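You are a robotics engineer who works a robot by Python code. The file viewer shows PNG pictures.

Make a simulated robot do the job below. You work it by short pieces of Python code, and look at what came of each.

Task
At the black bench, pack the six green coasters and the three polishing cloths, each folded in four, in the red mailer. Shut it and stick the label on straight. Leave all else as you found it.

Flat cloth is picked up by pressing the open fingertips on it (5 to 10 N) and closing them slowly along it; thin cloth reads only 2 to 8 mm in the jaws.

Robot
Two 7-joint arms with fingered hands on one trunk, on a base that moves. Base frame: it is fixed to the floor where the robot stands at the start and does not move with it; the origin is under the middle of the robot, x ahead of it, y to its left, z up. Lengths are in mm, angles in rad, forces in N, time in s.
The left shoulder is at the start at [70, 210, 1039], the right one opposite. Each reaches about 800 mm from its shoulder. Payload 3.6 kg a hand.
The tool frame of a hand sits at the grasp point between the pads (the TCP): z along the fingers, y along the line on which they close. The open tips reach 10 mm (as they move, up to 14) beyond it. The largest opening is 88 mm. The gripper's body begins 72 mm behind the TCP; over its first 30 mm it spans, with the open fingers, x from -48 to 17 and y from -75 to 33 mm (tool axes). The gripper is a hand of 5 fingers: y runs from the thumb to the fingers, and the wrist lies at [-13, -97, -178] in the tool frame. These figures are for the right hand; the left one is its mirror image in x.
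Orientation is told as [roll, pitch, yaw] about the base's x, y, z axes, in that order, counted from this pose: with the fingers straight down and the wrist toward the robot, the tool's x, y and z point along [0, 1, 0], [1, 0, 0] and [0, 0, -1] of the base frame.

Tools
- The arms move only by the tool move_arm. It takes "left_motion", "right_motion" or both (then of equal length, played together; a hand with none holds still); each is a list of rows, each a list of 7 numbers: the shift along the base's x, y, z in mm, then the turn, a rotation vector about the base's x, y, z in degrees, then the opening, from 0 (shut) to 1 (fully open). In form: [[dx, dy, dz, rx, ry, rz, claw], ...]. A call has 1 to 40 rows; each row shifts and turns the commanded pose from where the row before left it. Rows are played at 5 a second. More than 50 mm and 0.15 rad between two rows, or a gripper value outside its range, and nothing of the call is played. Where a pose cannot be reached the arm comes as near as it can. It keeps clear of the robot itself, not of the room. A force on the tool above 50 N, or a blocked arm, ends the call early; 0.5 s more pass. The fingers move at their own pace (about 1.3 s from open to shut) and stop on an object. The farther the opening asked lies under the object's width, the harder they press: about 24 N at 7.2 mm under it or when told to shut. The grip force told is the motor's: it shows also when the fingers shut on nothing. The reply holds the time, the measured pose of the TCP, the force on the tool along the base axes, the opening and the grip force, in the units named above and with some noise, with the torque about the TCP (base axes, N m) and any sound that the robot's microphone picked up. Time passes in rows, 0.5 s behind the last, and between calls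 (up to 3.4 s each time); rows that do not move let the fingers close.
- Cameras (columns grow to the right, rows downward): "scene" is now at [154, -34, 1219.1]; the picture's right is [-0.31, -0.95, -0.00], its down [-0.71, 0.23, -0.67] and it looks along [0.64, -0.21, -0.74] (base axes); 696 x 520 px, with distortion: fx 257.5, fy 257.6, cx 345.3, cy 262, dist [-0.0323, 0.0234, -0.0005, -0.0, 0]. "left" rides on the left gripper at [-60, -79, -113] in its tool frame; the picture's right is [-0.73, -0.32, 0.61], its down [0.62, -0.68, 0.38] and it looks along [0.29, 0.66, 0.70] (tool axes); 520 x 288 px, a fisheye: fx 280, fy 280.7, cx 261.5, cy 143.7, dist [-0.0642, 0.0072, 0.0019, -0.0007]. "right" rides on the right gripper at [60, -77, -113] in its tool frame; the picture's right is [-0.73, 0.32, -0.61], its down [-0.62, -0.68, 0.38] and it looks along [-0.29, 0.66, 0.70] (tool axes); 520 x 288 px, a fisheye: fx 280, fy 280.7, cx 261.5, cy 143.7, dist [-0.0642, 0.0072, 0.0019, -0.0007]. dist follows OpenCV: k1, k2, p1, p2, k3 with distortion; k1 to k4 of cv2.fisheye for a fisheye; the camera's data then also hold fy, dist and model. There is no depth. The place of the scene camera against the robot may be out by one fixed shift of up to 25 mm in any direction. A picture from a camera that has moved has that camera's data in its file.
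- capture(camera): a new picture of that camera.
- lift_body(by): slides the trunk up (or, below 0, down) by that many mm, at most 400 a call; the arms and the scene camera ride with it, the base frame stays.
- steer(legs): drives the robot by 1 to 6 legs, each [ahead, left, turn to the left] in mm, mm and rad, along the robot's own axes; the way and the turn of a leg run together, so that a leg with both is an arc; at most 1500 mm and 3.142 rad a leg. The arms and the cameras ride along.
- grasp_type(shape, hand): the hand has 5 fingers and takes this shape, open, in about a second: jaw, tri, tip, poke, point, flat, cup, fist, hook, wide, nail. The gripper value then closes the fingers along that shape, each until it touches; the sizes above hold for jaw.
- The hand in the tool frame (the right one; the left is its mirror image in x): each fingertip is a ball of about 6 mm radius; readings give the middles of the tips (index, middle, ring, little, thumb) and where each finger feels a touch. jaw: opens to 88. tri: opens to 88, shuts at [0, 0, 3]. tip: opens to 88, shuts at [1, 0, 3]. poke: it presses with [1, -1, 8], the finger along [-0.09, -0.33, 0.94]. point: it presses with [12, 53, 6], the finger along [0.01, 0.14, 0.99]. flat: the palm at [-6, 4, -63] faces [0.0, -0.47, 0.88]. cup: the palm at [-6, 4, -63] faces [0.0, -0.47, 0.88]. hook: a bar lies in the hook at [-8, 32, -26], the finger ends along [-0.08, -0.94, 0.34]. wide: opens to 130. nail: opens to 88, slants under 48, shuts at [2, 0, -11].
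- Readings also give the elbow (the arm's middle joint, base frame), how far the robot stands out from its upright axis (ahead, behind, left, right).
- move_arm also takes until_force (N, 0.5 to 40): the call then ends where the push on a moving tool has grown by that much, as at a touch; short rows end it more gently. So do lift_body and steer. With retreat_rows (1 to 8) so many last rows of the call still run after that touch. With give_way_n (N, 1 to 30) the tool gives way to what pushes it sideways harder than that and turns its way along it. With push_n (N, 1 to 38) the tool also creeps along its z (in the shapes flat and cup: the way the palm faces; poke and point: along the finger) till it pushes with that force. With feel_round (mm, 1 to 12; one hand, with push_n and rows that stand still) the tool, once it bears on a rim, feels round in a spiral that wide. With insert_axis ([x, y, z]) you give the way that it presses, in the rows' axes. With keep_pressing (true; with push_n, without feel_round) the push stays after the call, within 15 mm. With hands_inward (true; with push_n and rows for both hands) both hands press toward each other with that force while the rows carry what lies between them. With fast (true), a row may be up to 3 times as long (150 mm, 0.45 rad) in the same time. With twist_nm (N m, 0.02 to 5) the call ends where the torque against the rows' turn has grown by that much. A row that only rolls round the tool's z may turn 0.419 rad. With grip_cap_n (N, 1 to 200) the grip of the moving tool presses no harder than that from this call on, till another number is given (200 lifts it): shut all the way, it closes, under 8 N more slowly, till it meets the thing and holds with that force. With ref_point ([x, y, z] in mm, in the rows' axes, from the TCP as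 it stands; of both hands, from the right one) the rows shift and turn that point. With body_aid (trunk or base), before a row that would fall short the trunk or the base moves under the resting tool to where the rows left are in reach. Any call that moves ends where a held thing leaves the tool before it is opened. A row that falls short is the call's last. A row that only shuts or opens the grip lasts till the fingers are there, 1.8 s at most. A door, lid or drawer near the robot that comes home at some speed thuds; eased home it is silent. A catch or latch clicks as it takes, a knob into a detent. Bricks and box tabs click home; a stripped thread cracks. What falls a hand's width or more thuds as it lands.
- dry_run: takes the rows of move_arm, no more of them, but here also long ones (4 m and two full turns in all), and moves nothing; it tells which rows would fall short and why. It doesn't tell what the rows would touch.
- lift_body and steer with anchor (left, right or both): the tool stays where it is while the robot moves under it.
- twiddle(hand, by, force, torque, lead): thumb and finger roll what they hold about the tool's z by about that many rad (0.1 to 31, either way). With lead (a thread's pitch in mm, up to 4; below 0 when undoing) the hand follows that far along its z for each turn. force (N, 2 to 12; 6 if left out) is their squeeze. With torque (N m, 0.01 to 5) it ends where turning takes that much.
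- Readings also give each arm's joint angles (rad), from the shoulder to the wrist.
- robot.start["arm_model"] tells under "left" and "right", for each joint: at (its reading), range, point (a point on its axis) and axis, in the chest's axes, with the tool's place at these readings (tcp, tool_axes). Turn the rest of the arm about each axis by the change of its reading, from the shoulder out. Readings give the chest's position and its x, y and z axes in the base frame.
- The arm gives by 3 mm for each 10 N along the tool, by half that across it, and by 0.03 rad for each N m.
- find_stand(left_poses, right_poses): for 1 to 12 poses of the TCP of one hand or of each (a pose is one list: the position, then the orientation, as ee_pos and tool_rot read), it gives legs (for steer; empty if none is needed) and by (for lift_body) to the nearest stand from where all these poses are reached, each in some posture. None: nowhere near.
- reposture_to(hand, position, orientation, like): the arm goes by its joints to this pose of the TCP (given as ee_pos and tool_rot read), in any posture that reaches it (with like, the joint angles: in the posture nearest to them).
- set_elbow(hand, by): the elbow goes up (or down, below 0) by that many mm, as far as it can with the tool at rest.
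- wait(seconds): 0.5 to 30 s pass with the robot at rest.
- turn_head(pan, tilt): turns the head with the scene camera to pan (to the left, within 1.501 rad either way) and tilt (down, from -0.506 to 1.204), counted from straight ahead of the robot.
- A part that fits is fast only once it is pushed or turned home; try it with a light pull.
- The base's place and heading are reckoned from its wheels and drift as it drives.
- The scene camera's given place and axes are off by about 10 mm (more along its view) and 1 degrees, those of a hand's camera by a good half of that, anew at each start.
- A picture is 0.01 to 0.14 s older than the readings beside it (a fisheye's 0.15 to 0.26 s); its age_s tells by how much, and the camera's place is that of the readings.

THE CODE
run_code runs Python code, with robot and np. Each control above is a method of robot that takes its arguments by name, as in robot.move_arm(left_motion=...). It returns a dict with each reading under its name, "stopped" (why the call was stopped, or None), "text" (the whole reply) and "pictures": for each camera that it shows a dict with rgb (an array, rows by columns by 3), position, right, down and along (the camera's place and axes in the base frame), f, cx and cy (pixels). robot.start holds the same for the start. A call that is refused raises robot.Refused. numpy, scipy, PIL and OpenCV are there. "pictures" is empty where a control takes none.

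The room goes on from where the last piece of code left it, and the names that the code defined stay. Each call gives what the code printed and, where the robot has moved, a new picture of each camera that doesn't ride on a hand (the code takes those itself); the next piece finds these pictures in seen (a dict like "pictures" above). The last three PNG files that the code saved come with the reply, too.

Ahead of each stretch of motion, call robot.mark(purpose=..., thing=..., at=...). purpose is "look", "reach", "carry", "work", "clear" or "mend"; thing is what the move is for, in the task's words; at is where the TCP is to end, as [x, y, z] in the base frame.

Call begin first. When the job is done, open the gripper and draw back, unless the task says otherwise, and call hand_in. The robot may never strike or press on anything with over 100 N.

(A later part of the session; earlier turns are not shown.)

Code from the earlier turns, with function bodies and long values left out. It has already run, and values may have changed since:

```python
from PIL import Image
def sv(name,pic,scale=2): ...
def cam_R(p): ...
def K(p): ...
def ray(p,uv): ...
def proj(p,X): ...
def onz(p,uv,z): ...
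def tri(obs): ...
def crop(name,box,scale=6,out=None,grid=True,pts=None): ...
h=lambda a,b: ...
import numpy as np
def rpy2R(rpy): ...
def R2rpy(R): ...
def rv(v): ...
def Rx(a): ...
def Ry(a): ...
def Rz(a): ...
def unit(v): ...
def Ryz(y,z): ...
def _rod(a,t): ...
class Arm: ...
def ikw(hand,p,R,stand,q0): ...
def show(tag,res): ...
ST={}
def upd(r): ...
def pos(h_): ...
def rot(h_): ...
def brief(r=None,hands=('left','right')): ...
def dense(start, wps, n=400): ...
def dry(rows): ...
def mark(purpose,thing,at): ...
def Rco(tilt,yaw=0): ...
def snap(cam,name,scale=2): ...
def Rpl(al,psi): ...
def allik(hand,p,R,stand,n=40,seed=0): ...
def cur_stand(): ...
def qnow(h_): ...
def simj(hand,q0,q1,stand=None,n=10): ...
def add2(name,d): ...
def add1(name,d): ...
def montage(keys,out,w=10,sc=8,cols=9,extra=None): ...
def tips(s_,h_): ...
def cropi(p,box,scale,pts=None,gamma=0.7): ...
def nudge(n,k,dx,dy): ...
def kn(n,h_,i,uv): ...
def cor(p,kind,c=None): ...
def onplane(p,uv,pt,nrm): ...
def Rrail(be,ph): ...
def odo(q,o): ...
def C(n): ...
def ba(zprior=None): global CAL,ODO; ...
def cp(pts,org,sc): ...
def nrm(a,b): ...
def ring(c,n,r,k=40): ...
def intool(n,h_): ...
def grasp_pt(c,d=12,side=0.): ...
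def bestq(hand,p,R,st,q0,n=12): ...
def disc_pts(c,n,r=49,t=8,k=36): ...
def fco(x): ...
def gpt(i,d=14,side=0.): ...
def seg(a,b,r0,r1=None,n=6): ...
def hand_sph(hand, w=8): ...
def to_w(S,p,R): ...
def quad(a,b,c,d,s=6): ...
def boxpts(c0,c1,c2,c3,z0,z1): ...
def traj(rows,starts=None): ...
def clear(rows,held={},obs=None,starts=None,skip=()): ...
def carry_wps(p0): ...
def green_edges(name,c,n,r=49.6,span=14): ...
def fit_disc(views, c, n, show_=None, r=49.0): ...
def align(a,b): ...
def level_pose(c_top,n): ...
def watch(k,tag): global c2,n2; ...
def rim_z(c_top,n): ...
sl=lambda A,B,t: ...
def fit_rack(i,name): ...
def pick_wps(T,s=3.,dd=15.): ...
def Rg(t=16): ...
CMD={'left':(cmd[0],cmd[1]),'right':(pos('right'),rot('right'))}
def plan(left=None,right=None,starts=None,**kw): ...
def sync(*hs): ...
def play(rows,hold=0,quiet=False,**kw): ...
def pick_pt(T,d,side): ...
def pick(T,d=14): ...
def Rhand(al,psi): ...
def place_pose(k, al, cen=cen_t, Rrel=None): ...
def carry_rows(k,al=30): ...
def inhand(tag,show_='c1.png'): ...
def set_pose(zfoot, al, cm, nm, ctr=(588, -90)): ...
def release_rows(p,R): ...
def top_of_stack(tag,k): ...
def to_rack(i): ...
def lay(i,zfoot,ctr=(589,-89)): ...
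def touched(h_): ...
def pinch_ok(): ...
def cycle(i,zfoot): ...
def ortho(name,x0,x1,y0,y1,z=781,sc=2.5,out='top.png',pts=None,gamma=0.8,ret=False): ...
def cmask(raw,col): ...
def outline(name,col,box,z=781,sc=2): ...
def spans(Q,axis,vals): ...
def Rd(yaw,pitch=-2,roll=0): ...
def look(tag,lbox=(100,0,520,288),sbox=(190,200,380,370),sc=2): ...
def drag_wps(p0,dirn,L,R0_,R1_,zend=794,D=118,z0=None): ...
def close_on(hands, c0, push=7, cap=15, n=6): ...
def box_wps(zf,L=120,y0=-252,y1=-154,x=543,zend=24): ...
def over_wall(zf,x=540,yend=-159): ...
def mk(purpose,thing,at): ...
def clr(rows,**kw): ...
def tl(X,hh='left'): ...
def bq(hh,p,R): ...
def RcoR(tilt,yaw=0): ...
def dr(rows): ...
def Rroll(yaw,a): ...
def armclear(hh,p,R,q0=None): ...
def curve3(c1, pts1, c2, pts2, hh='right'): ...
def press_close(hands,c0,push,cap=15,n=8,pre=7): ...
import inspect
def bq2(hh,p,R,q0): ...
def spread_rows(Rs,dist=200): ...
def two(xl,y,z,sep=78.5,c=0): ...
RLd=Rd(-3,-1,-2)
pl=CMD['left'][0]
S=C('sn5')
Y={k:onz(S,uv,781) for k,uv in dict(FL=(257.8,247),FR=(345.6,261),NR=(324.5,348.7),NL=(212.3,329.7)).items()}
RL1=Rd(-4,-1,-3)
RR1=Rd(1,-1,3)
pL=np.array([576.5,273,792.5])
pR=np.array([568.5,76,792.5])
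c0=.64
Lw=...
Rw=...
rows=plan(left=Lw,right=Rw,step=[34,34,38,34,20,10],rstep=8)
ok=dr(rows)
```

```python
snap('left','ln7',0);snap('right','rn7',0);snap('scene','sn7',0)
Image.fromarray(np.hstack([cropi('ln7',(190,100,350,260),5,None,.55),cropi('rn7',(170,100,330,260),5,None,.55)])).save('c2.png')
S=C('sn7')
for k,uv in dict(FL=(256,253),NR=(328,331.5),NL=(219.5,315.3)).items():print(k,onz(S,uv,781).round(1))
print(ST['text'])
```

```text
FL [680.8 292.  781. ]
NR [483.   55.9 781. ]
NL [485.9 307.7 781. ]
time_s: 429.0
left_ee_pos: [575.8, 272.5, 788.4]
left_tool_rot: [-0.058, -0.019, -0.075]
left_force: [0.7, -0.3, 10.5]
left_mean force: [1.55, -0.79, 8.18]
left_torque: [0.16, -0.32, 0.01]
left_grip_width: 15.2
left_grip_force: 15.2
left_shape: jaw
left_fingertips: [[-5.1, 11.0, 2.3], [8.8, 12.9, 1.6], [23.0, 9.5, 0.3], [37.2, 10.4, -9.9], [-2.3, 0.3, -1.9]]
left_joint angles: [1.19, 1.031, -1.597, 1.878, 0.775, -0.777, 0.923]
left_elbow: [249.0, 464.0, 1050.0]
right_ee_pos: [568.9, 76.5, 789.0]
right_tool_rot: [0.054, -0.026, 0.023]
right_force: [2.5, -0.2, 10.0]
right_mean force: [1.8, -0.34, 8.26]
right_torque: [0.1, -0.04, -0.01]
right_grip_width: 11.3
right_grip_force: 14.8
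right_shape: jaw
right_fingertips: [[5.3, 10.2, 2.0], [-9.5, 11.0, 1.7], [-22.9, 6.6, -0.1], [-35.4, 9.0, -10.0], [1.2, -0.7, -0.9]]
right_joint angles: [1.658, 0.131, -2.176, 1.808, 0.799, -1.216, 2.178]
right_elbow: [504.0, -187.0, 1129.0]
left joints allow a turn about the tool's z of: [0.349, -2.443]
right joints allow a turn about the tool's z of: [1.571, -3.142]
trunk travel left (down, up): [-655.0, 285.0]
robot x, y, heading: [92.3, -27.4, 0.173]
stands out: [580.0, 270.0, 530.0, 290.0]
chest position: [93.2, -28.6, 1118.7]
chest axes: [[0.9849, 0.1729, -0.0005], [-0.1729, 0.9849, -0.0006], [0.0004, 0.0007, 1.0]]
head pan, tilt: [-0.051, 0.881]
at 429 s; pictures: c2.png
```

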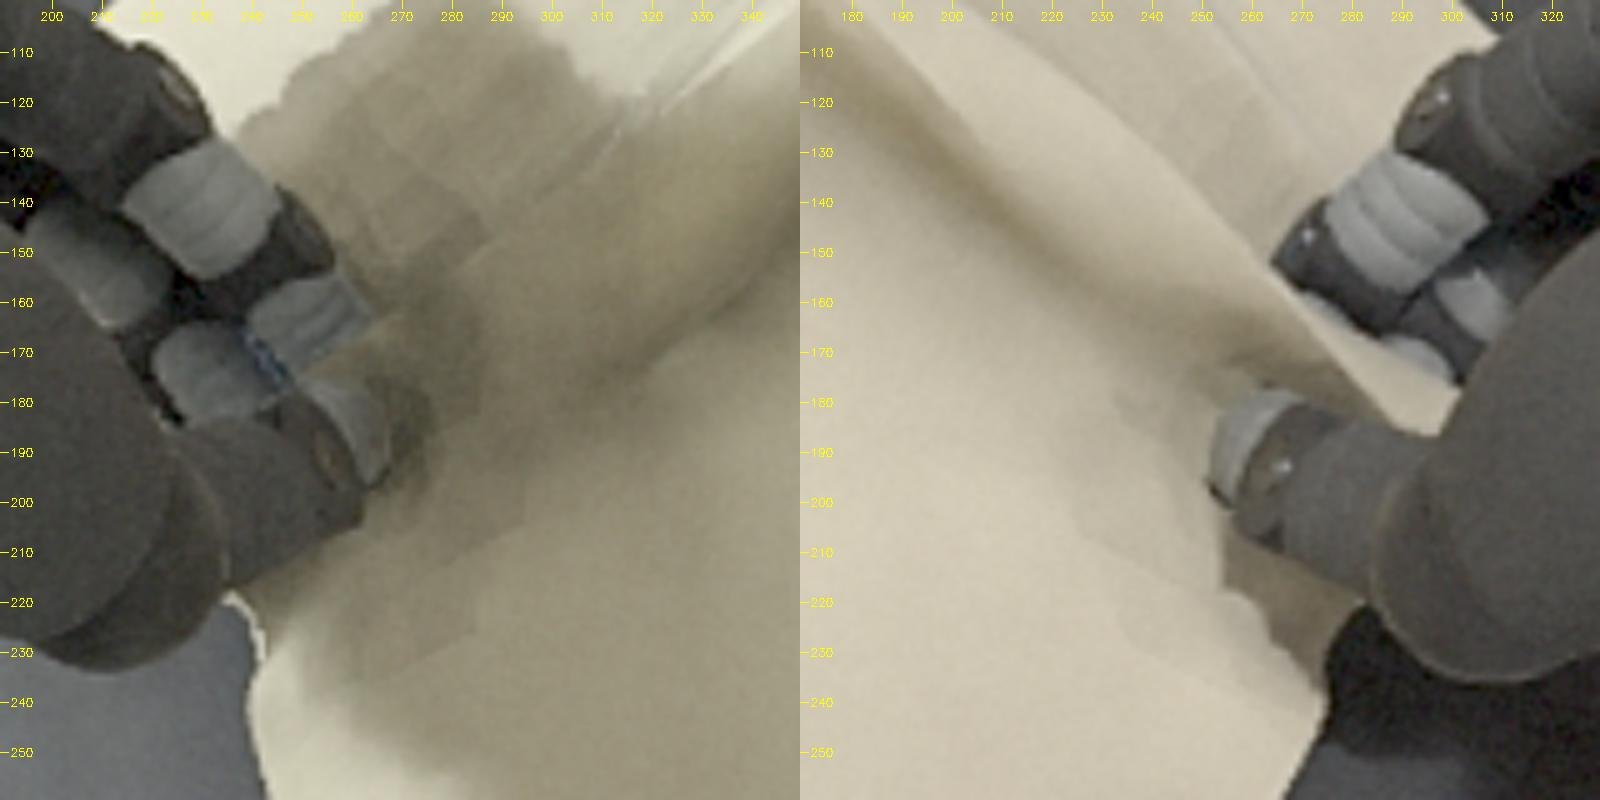

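```python
sync()
mk('work','yellow polishing cloth',[568,76,840])
dz=[2,3,5,8,12,12,8]
r=play({'left_motion':[[0,0,d,0,0,0,0] for d in dz],'right_motion':[[0,0,d,0,0,0,0] for d in dz]},hold=1,grip_cap_n=18)
print(r['left_fingertips'],r['right_fingertips'])
look('n8',sbox=(195,225,375,365))
```

```text
left is off its command by [-0.8  0.8 -5.6]
   right is off its command by [ 0.1 -0.2 -4. ]
t 431.6 stopped: None
  left [575.0, 273.3, 832.8] [-0.058, -0.01, -0.073] F [0.6, -1.2, -2.7] w 5.1 gf 17.7 q [1.27, 1.07, -1.56, 1.95, 0.88, -0.87, 0.88] elb [243.0, 470.0, 1069.0]
  right [569.0, 76.3, 835.0] [0.051, -0.019, 0.023] F [0.7, -0.2, -1.3] w 6.2 gf 18.2 q [1.75, 0.17, -2.12, 1.88, 0.9, -1.25, 2.13] elb [502.0, -198.0, 1161.0]
  ! left joints allow a turn about the tool's z of: [1.92, -2.269]
  ! right joints allow a turn about the tool's z of: [1.571, -1.396]
[[-6.2, 11.1, 4.4], [8.2, 7.7, 2.9], [22.4, 4.9, -0.2], [36.1, 5.8, -10.4], [-2.9, -0.3, -1.1]] [[5.3, 10.2, 2.0], [-11.1, 9.3, 2.3], [-22.9, 5.6, 0.8], [-34.9, 5.8, -9.4], [0.2, 1.3, -1.2]]
at 432 s; pictures: scene, c2.png, c1.png
```

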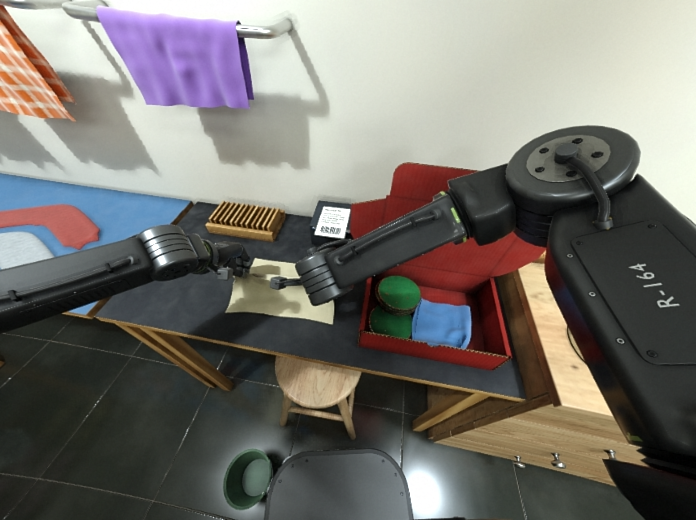

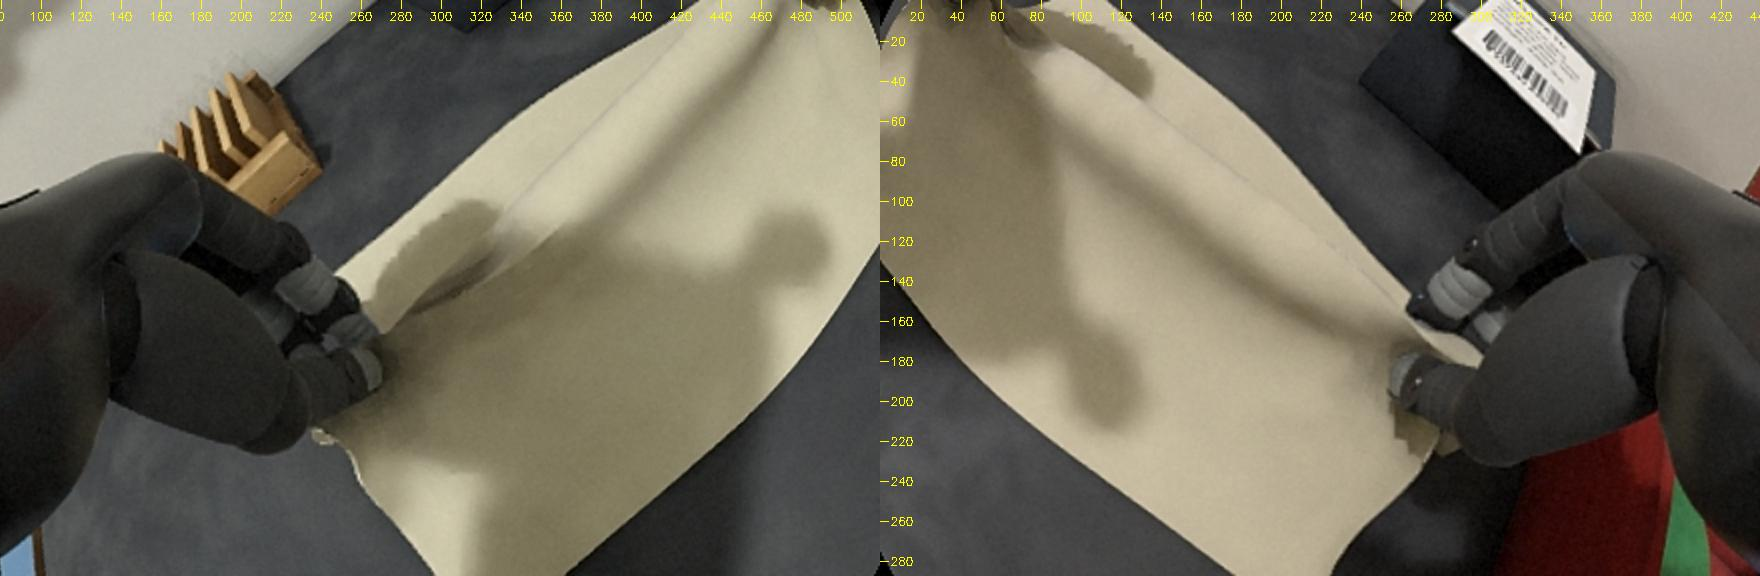

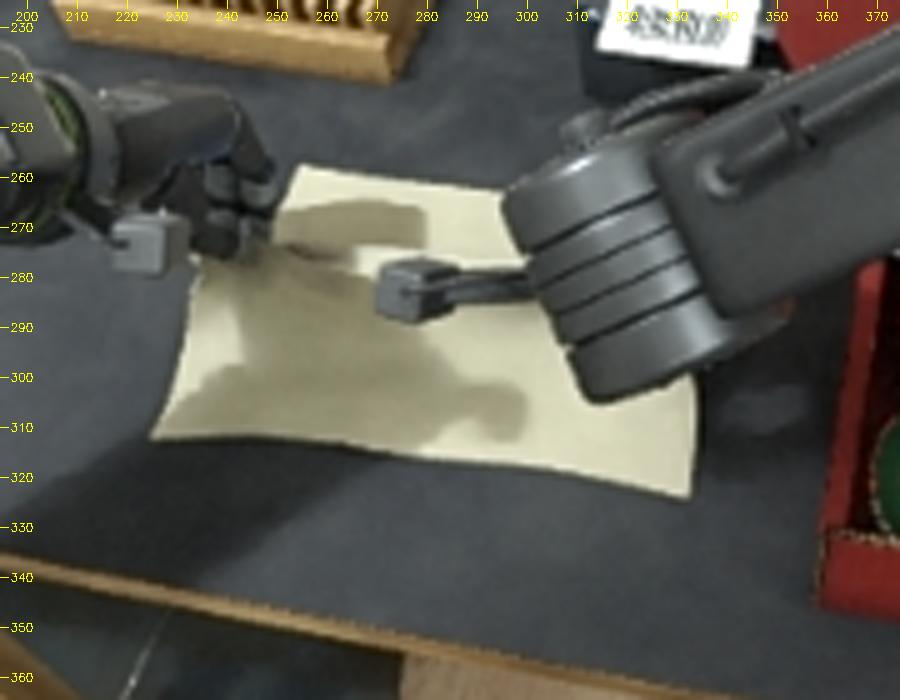

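```python
sync()
pl,Rl=CMD['left'];pr,Rr_=CMD['right']
def pair(dx,z,yl=-4,yr=1,pit=-1,c=0):
    d=np.array([0.999,-0.042,0])*dx
    return (np.array([pl[0]+d[0],pl[1]+d[1]+1,z]),Rd(yl,pit,-3),c),(np.array([pr[0]+d[0],pr[1]+d[1]-1,z]),Rd(yr,pit,3),c)
for dx,z,yl,yr,pit in [(-110,895,-4,1,-1),(-110,895,-10,10,3),(-110,895,-14,14,6),(-120,895,-14,14,8),(-90,895,-10,10,3)]:
    a,b=pair(dx,z,yl,yr,pit)
    print(dx,yl,pit,bq('left',a[0],a[1]),bq('right',b[0],b[1]))
Wp=[pair(-6,862,-4,1),pair(-35,892,-7,5,1),pair(-80,900,-10,10,3),pair(-112,896,-12,12,5)]
rows=plan(left=[w[0] for w in Wp],right=[w[1] for w in Wp],step=20)
ok=dr(rows);clr(rows)
```

```text
-110 -4 -1 (0.11, [1.09, 1.41, -1.27, 2.4, 0.93, -1.02, 0.91]) (0.2, [2.14, -0.06, -2.15, 2.19, 1.18, -1.21, 2.51])
-110 -10 3 (0.18, [1.13, 1.38, -1.26, 2.34, 1.09, -1.03, 0.71]) (0.31, [2.16, 0.01, -2.17, 2.2, 1.15, -1.06, 2.34])
-110 -14 6 (0.22, [1.15, 1.36, -1.26, 2.29, 1.2, -1.06, 0.59]) (0.32, [2.17, 0.03, -2.19, 2.19, 1.18, -0.97, 2.23])
-120 -14 8 (0.21, [1.3, 1.37, -1.42, 2.31, 1.23, -1.07, 0.59]) (0.32, [2.18, 0.03, -2.18, 2.19, 1.22, -0.96, 2.21])
-90 -10 3 (0.24, [1.72, 1.32, -1.9, 2.27, 1.12, -0.91, 0.77]) (0.35, [2.16, 0.03, -2.21, 2.16, 1.15, -1.02, 2.28])
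9 every row is in reach
{'r:lid': (44, 2)}
at 432 s; pictures: scene
```

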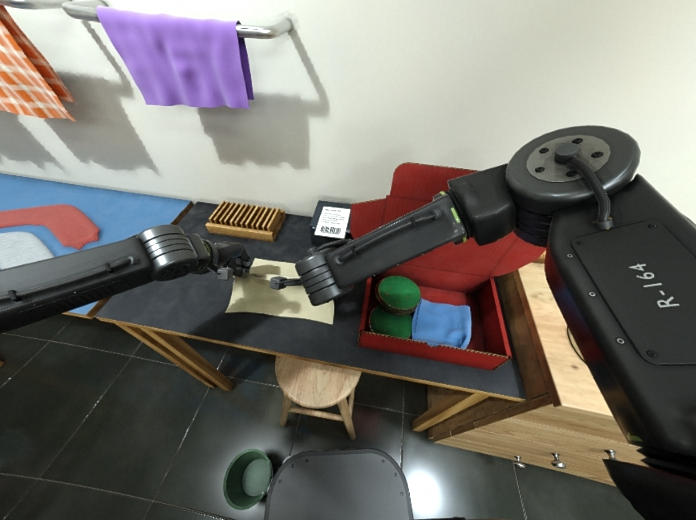

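```python
Wp=[pair(-3,868,-4,1),pair(-25,897,-5,2,1),pair(-72,903,-6,4,5),pair(-108,898,-7,6,8)]
rows=plan(left=[w[0] for w in Wp],right=[w[1] for w in Wp],step=20)
if dr(rows):
    mk('work','yellow polishing cloth',Wp[-1][1][0])
    r=play(rows,hold=1)
    look('n9',sbox=(170,235,370,385))
```

```text
10 every row is in reach
t 434.2 stopped: None
  left [467.6, 278.1, 897.7] [-0.049, 0.138, -0.127] F [0.3, -1.3, -2.1] w 5.1 gf 17.7 q [1.4, 1.33, -1.5, 2.3, 1.16, -1.11, 0.77] elb [173.0, 494.0, 1103.0]
  right [461.6, 79.9, 897.6] [0.051, 0.147, 0.105] F [1.1, 0.2, 0.1] w 6.2 gf 18.1 q [2.0, 0.13, -2.02, 2.15, 1.23, -1.23, 2.19] elb [481.0, -188.0, 1234.0]
  ! left joints allow a turn about the tool's z of: [2.094, -1.745]
  ! right joints allow a turn about the tool's z of: [1.396, -1.396]
at 435 s; pictures: scene, c2.png, c1.png
```

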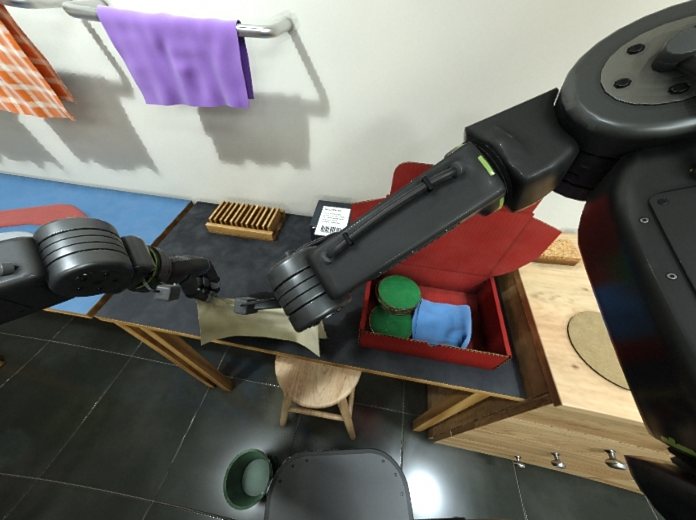

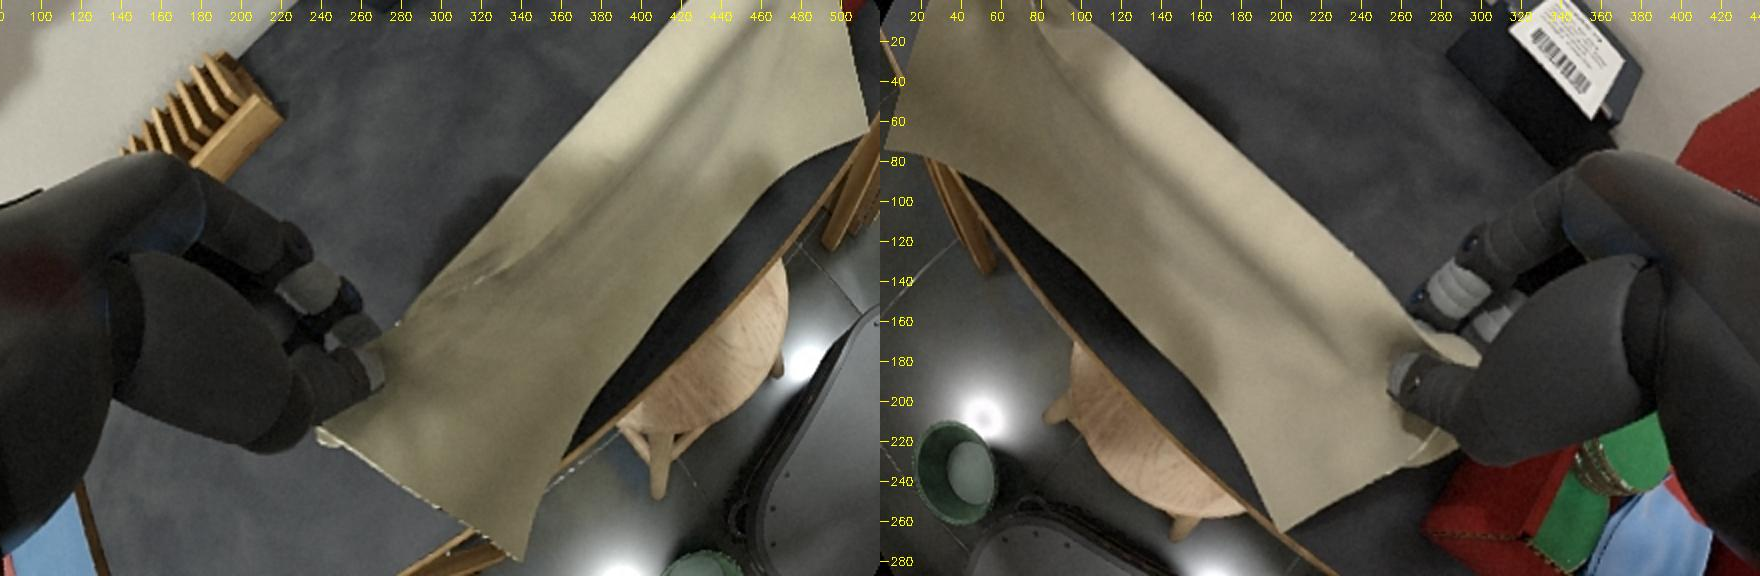

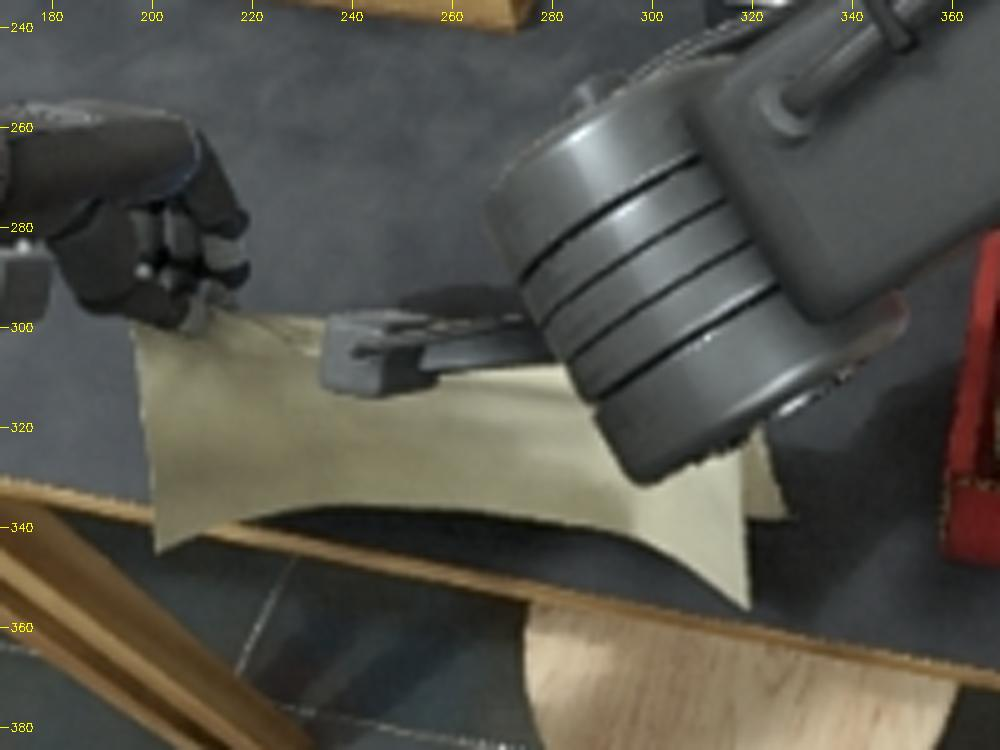

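```python
S,L,Rr=C('sn9'),C('ln9'),C('rn9')
print('NL',tri([(S,(201.3,345)),(L,(340.5,280.5)),(Rr,(1,74))]))
print('NR',tri([(S,(319.5,356.5)),(L,(514,64)),(Rr,(201.5,265.5))]))
print('FR', onplane(S,(327.5,338.5),[0,62,0],[0,1,0]), onplane(S,(327.5,338.5),[0,58,0],[0,1,0]))
print('ridge L end',tri([(S,(196.5,299.5)),(L,(237,214))]))
poly=[(235,335.7),(250,336),(270,337.5),(285,339.5),(297,342.5),(310,350)]
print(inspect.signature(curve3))
print(curve3(Rr,[(50,95),(80,120),(120,157),(160,190)],S,np.array([(201.3,345),(215,339.5)]+poly+[(319.5,356.5)]),'right'))
```

```text
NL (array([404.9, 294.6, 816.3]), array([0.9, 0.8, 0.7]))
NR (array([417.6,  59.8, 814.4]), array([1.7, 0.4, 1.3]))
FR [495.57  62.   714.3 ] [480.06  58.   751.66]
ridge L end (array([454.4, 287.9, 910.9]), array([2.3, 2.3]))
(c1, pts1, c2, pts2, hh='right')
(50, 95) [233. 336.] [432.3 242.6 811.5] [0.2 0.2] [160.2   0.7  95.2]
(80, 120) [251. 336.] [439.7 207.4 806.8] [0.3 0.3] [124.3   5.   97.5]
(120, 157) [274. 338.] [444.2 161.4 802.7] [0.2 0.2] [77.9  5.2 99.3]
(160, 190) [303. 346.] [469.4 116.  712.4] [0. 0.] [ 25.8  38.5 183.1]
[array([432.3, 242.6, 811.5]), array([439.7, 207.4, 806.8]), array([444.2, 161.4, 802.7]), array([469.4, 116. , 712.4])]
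at 435 s; pictures: none, as the robot has not moved
```

```python
Wp=[pair(dx,z,yl,yr,8) for dx,z,yl,yr in [(-92,880,-7,6),(-68,866,-6,5),(-38,847,-5,3),(-12,823,-4,1),(4,805,-4,1),(10,798,-4,1)]]
rows=plan(left=[w[0] for w in Wp],right=[w[1] for w in Wp],step=16)
ok=dr(rows);clr(rows)
if ok:
    mk('work','yellow polishing cloth',Wp[-1][1][0])
    r=play(rows,hold=1)
    look('n10',sbox=(195,225,375,365))
```

```text
12 every row is in reach
   near ('right', 'bench') 7 mm at row 12 [584.0, 66.0, 793.0]
   near ('left', 'bench') 8 mm at row 12 [591.0, 282.0, 794.0]
{'l:bench': (8, 12), 'r:box': (44, 12), 'r:lid': (42, 12), 'r:bench': (7, 12)}
t 437.5 stopped: None
  left [585.7, 273.0, 797.1] [-0.045, 0.14, -0.077] F [-0.7, -1.4, -1.5] w 5.1 gf 18.6 q [1.26, 0.94, -1.6, 1.76, 1.02, -0.9, 0.76] elb [276.0, 451.0, 1064.0]
  right [578.7, 75.1, 797.1] [0.051, 0.147, 0.024] F [1.4, -0.2, -0.1] w 6.2 gf 17.7 q [1.62, 0.2, -2.08, 1.71, 0.99, -1.14, 1.94] elb [506.0, -206.0, 1128.0]
  ! left joints allow a turn about the tool's z of: [1.571, -1.92]
  ! right joints allow a turn about the tool's z of: [1.222, -1.047]
at 438 s; pictures: scene, c2.png, c1.png
```

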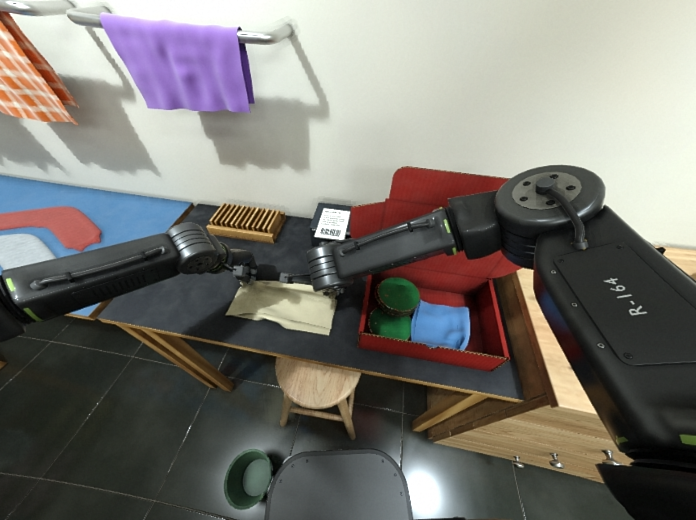

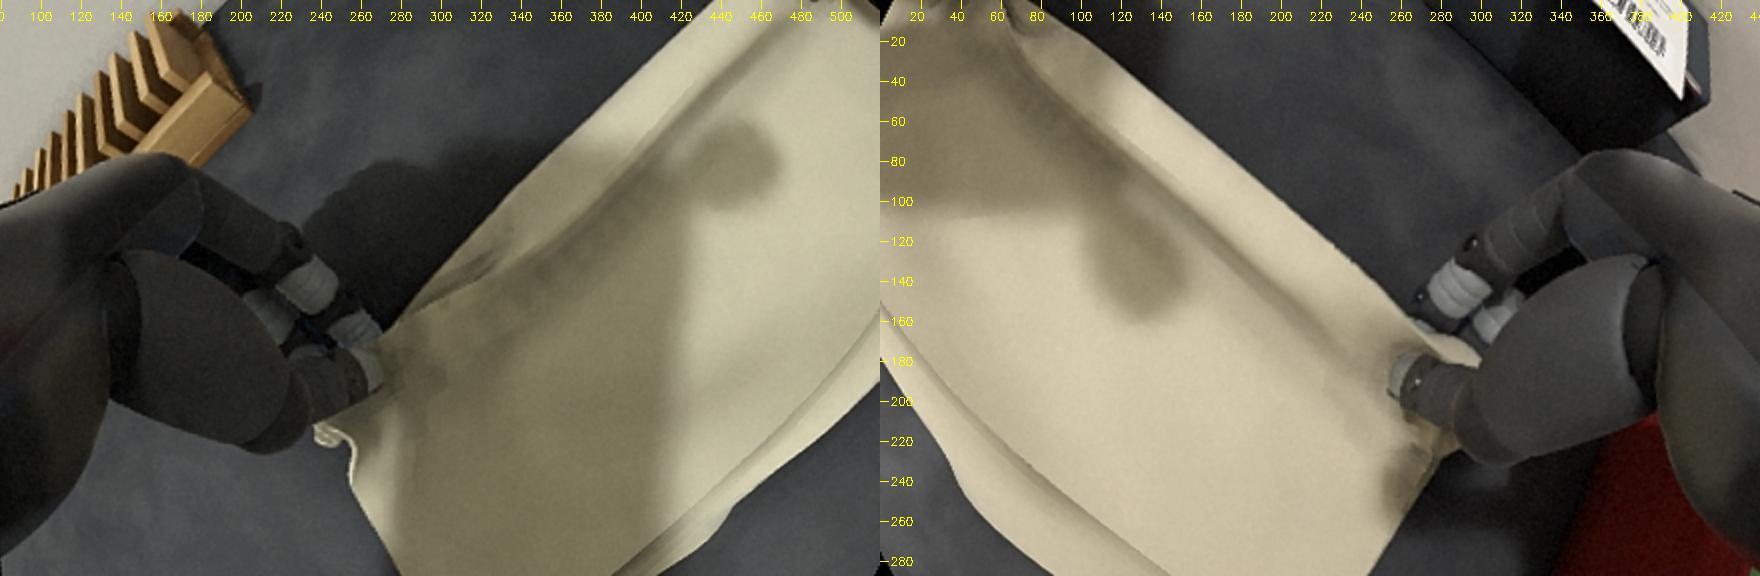

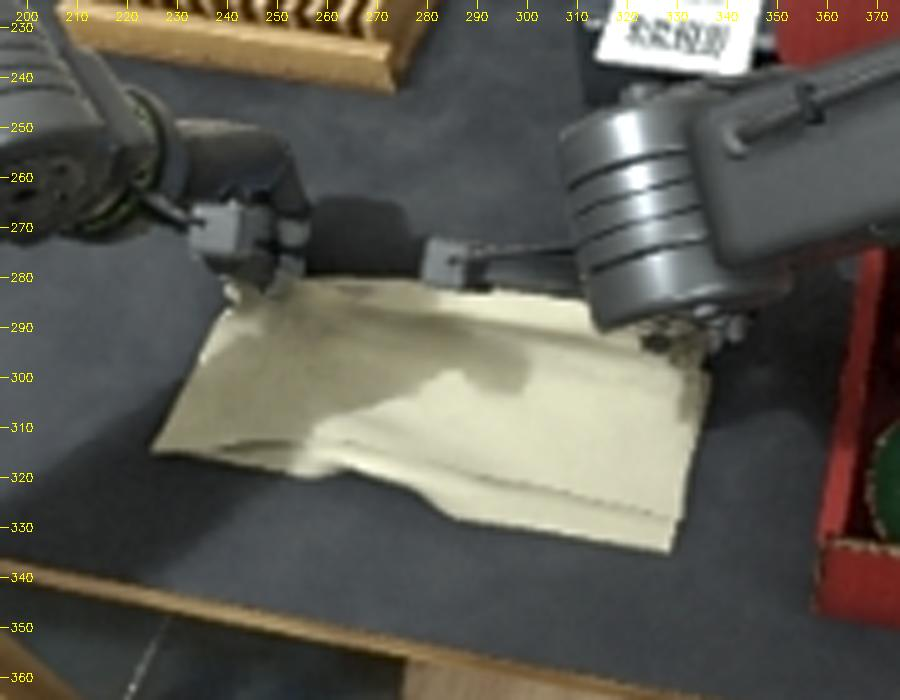

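```python
snap('scene','sn11',0)
Image.fromarray(cropi('sn11',(218,272,345,345),11,None,1.3)).save('c1.png')
Image.fromarray(np.hstack([cropi('ln10',(340,130,520,288),4,None,1.2),cropi('rn10',(0,130,180,288),4,None,1.2)])).save('c2.png')
S=C('sn11')
for uv in [(225,314.5),(255,319.5),(265,318.5),(278,323),(286,328.5),(328.5,335),(330,328),(300,321),(270,314),(245,313.5)]:print(uv,onz(S,uv,783).round(0))
```

```text
(225, 314.5) [494. 299. 783.]
(255, 319.5) [492. 227. 783.]
(265, 318.5) [498. 205. 783.]
(278, 323) [491. 172. 783.]
(286, 328.5) [481. 151. 783.]
(328.5, 335) [479.  55. 783.]
(330, 328) [496.  54. 783.]
(300, 321) [503. 124. 783.]
(270, 314) [510. 197. 783.]
(245, 313.5) [503. 255. 783.]
at 438 s; pictures: c1.png, c2.png
```

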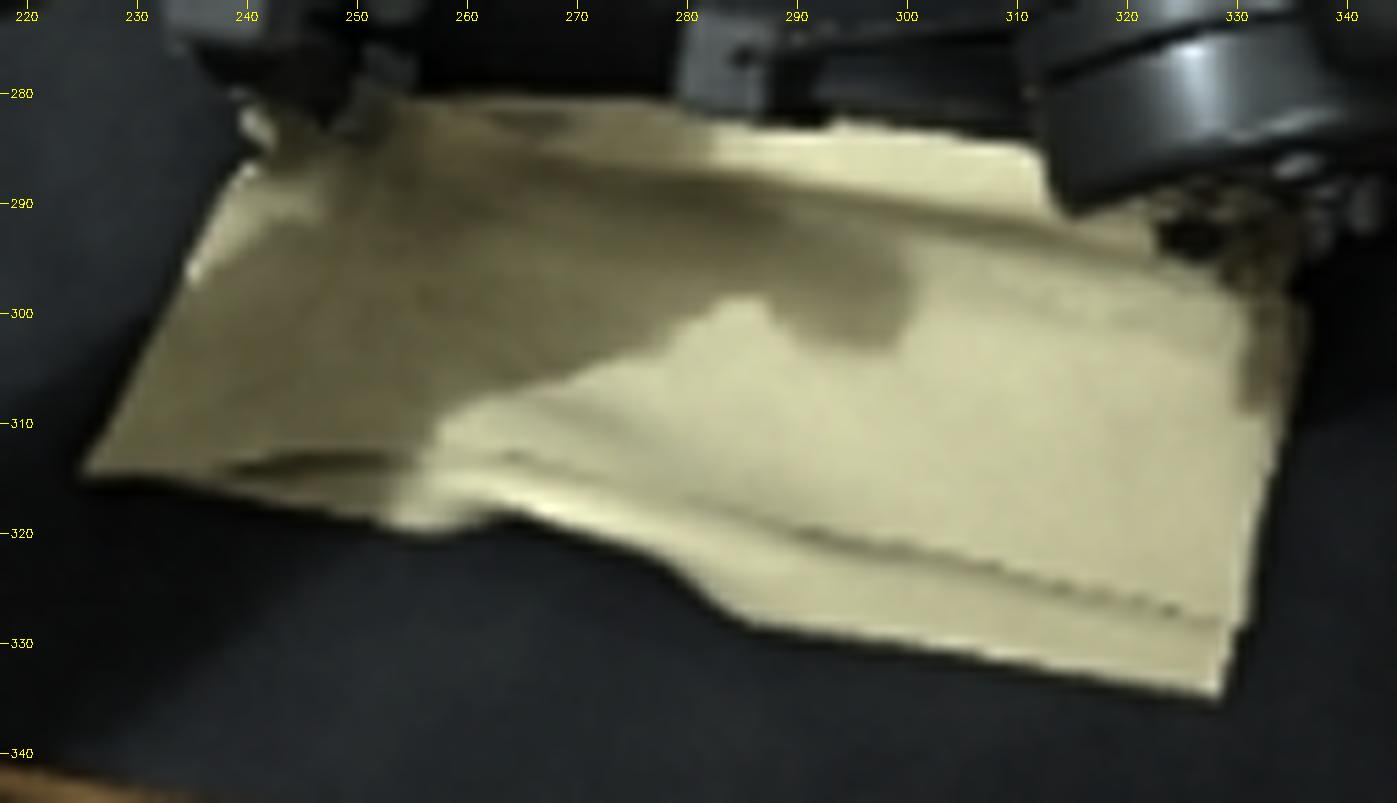

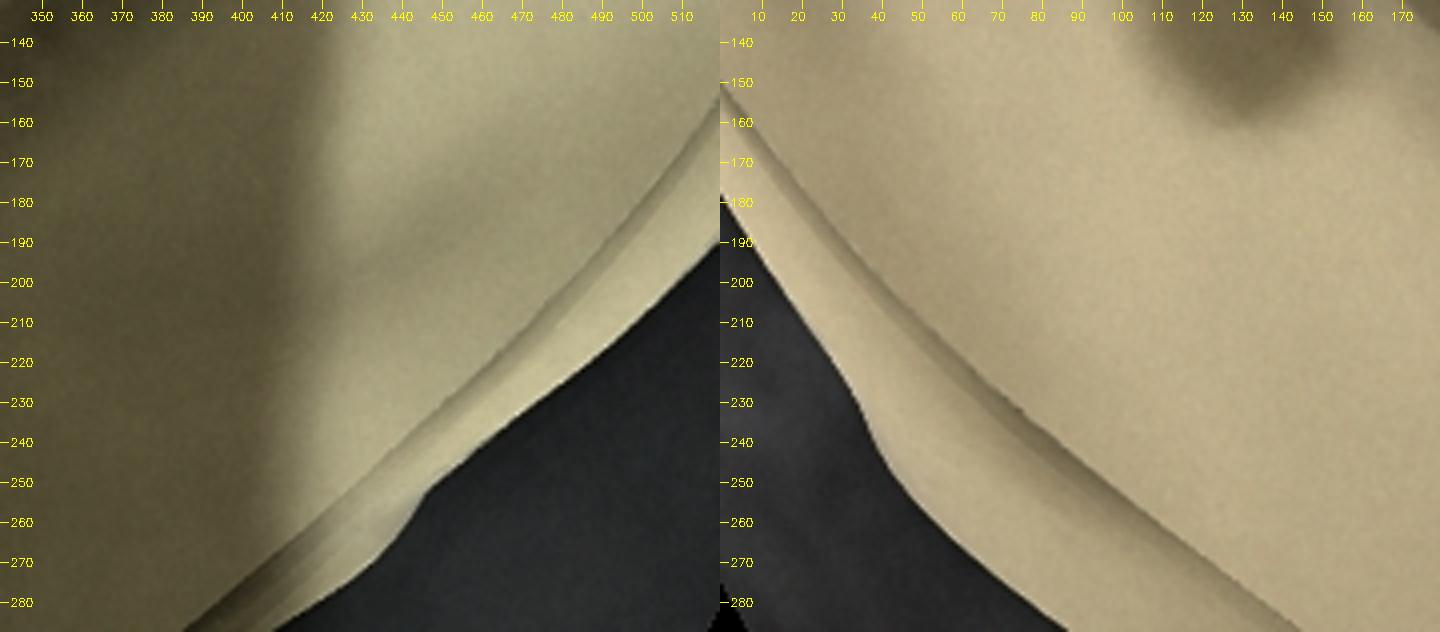

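```python
pl,Rl=CMD['left'];pr,Rr_=CMD['right']
r1=plan(left=[(pl+[6,0,1],Rl,.2),(pl+[13,0,5],Rl,.38),(pl+[17,0,14],Rl,.48),(pl+[16,4,34],Rl,.52)],
        right=[(pr+[6,0,1],Rr_,.2),(pr+[13,0,5],Rr_,.38),(pr+[17,0,14],Rr_,.48),(pr+[15,4,34],Rr_,.52)],n=7)
s1={'left':(pl+[16,4,34],Rl,.52),'right':(pr+[15,4,34],Rr_,.52)}
RlF=Rd(-91,-1);RrF=Rd(89,-1)
r2=plan(left=[(np.array([560,275,858.]),sl(Rl,RlF,.3),.58),(np.array([508,232,860.]),sl(Rl,RlF,.88),.65),(np.array([502,184,850.]),RlF,.68)],
        right=[(np.array([585,98,858.]),sl(Rr_,RrF,.35),.56),(np.array([580,135,860.]),sl(Rr_,RrF,.88),.65),(np.array([580,172,850.]),RrF,.68)],starts=s1,step=30,rstep=8)
rows={k:r1[k]+r2[k] for k in r1}
ok=dr(rows);clr(rows)
```

```text
21 every row is in reach
   near ('right', 'bench') 6 mm at row 2 [593.0, 67.0, 792.0]
   near ('left', 'bench') 6 mm at row 2 [600.0, 281.0, 793.0]
   near ('left', 'right') 14 mm at row 20 [538.0, 182.0, 916.0]
   near ('right', 'lid') 16 mm at row 8 [623.0, 45.0, 896.0]
{'l:bench': (6, 2), 'r:box': (44, 1), 'r:lid': (16, 8), 'r:bench': (6, 2), 'l:right': (14, 20)}
at 438 s; pictures: scene
```

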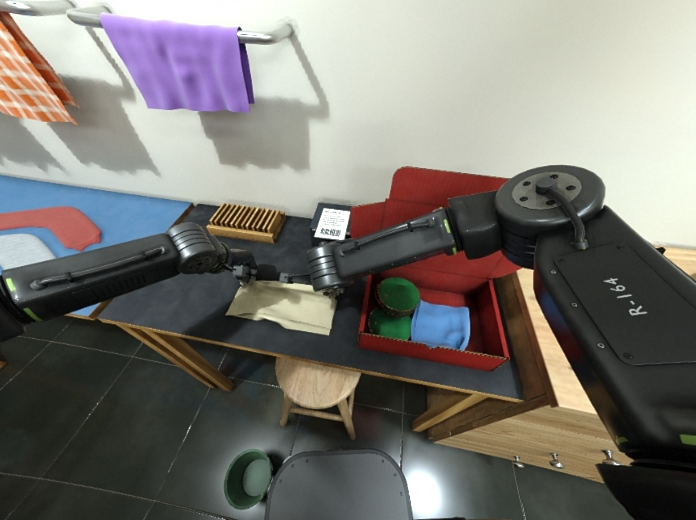

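```python
r1=plan(left=[(pl+[6,0,1],Rl,.2),(pl+[13,0,5],Rl,.38),(pl+[17,0,14],Rl,.48),(pl+[16,4,34],Rl,.52)],
        right=[(pr+[6,0,1],Rr_,.2),(pr+[13,0,5],Rr_,.38),(pr+[16,1,14],Rr_,.48),(pr+[13,10,34],Rr_,.52)],n=7)
s1={'left':(pl+[16,4,34],Rl,.52),'right':(pr+[13,10,34],Rr_,.52)}
r2=plan(left=[(np.array([560,275,858.]),sl(Rl,RlF,.3),.58),(np.array([508,232,860.]),sl(Rl,RlF,.88),.65),(np.array([502,184,850.]),RlF,.68)],
        right=[(np.array([581,110,856.]),sl(Rr_,RrF,.35),.56),(np.array([580,140,860.]),sl(Rr_,RrF,.88),.65),(np.array([581,174,850.]),RrF,.68)],starts=s1,step=30,rstep=8)
rows={k:r1[k]+r2[k] for k in r1}
ok=dr(rows);clr(rows)
if ok:
    mk('reach','yellow polishing cloth',[581,174,850])
    r=play(rows,hold=1)
    look('n12',sbox=(195,225,375,365))
```

```text
21 every row is in reach
   near ('right', 'bench') 6 mm at row 2 [593.0, 67.0, 792.0]
   near ('left', 'bench') 6 mm at row 2 [601.0, 281.0, 793.0]
   near ('left', 'right') 14 mm at row 20 [538.0, 182.0, 916.0]
   near ('right', 'lid') 21 mm at row 7 [620.0, 46.0, 892.0]
{'l:bench': (6, 2), 'r:box': (44, 1), 'r:lid': (21, 7), 'r:bench': (6, 2), 'l:right': (14, 20)}
t 442.4 stopped: None
  left [501.7, 182.9, 849.1] [0.005, -0.021, -1.585] F [0.3, 0.3, -1.0] w 60.7 gf 0.1 q [1.25, 0.94, -1.48, 1.83, 1.91, -1.06, -1.05] elb [277.0, 451.0, 1066.0]
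  right [580.5, 174.4, 849.2] [0.003, -0.014, 1.548] F [-0.4, 2.3, 2.3] w 61.0 gf 0.0 q [1.57, 0.16, -1.89, 1.36, 1.83, -0.61, -0.3] elb [504.0, -193.0, 1116.0]
  ! left joints allow a turn about the tool's z of: [1.396, -1.745]
  ! right joints allow a turn about the tool's z of: [0.175, -0.873]
at 442 s; pictures: scene, c2.png, c1.png
```

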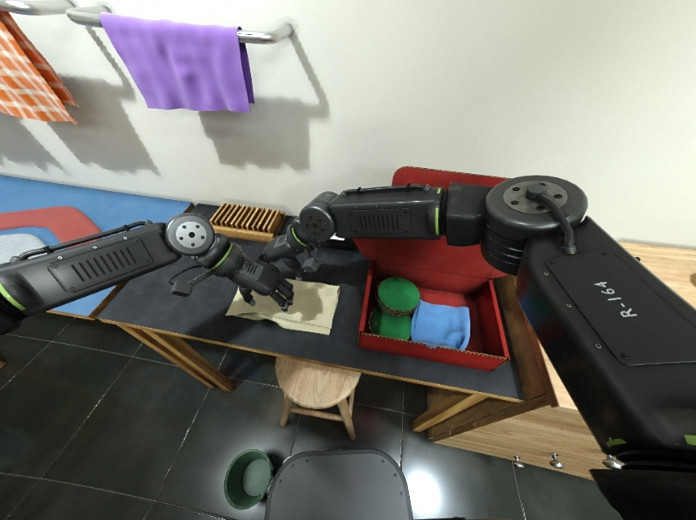

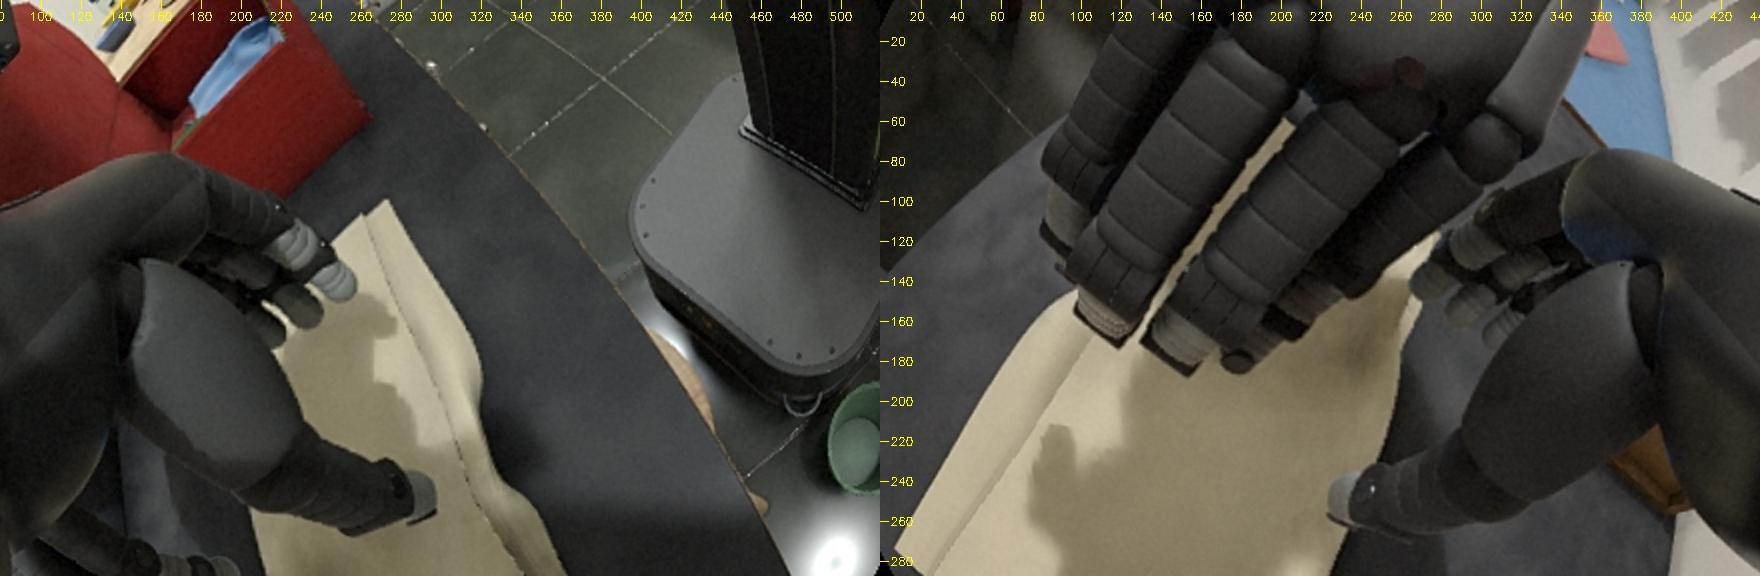

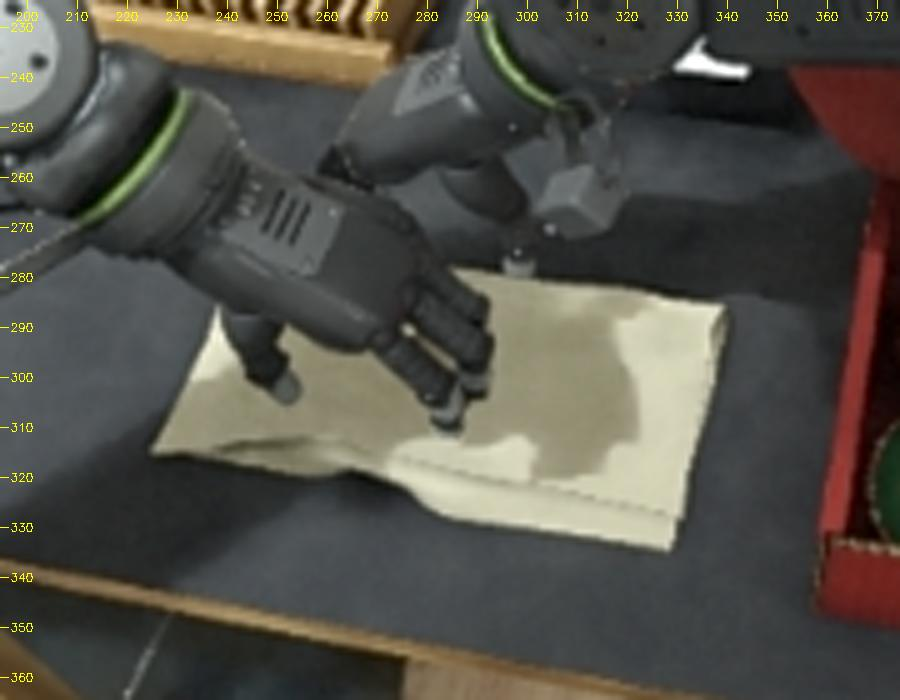

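```python
S,L,Rr=C('sn12'),C('ln12'),C('rn12')
for uv in [(339,285.5),(315,281.5),(286,278),(225,314.7),(238,286),(328.7,334.3),(330.5,328),(275,316.5)]:print('S',uv,onz(S,uv,783).round(0),onz(S,uv,790).round(0))
for uv in [(280,117),(269,150),(259,185),(248,222),(226,285),(100,168),(27,285),(7,273),(70,165)]:print('R',uv,onz(Rr,uv,783).round(0),onz(Rr,uv,790).round(0))
for uv in [(273,99),(261,107),(295,180),(312,235),(335,280),(214,285),(204,240)]:print('L',uv,onz(L,uv,783).round(0),onz(L,uv,790).round(0))
```

```text
S (339, 285.5) [612.  51. 783.] [607.  50. 790.]
S (315, 281.5) [615. 113. 783.] [611. 112. 790.]
S (286, 278) [615. 189. 783.] [610. 186. 790.]
S (225, 314.7) [493. 299. 783.] [490. 295. 790.]
S (238, 286) [573. 301. 783.] [569. 297. 790.]
S (328.7, 334.3) [481.  54. 783.] [478.  54. 790.]
S (330.5, 328) [496.  53. 783.] [493.  52. 790.]
S (275, 316.5) [505. 184. 783.] [502. 181. 790.]
R (280, 117) [604. 308. 783.] [601. 300. 790.]
R (269, 150) [606. 262. 783.] [603. 256. 790.]
R (259, 185) [610. 224. 783.] [606. 219. 790.]
R (248, 222) [613. 189. 783.] [609. 185. 790.]
R (226, 285) [616. 135. 783.] [612. 133. 790.]
R (100, 168) [500. 155. 783.] [501. 153. 790.]
R (27, 285) [499.  60. 783.] [499.  61. 790.]
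R (7, 273) [484.  56. 783.] [485.  58. 790.]
R (70, 165) [482. 142. 783.] [484. 141. 790.]
L (273, 99) [483.  58. 783.] [482.  66. 790.]
L (261, 107) [498.  55. 783.] [496.  63. 790.]
L (295, 180) [503. 149. 783.] [500. 154. 790.]
L (312, 235) [511. 196. 783.] [508. 199. 790.]
L (335, 280) [510. 235. 783.] [507. 236. 790.]
L (214, 285) [616. 189. 783.] [610. 192. 790.]
L (204, 240) [613. 141. 783.] [607. 146. 790.]
at 442 s; pictures: none, as the robot has not moved
```

```python
RlF=Rd(-90,-1);RrF=Rd(90,-1)
rows=plan(left=[(np.array([519,179,818.]),RlF,.68),(np.array([520,178.5,793.5]),RlF,.68)],right=[(np.array([594,177,818.]),RrF,.68),(np.array([594.5,177,793.5]),RrF,.68)],step=18)
ok=dr(rows);clr(rows)
print(armclear('right',[594.5,177,792],RrF),armclear('right',[594.5,177,915],RrF))
```

```text
5 every row is in reach
   near ('left', 'bench') 4 mm at row 5 [520.0, 212.0, 791.0]
   near ('right', 'bench') 4 mm at row 5 [589.0, 212.0, 790.0]
   near ('left', 'right') 13 mm at row 5 [552.0, 176.0, 865.0]
   near ('right', 'lid') 14 mm at row 5 [607.0, 78.0, 969.0]
{'l:bench': (4, 5), 'r:lid': (14, 5), 'r:bench': (4, 5), 'l:right': (13, 5)}
(0.54, array([ 1.24,  0.14, -1.57,  1.18,  1.57, -0.8 , -0.46]), {'lid': 54, 'box': 129, 'disp': 115}) (0.58, array([ 1.59,  0.18, -1.7 ,  1.33,  1.84, -0.82, -0.35]), {'lid': 72, 'box': 232, 'disp': 211})
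at 442 s; pictures: scene
```

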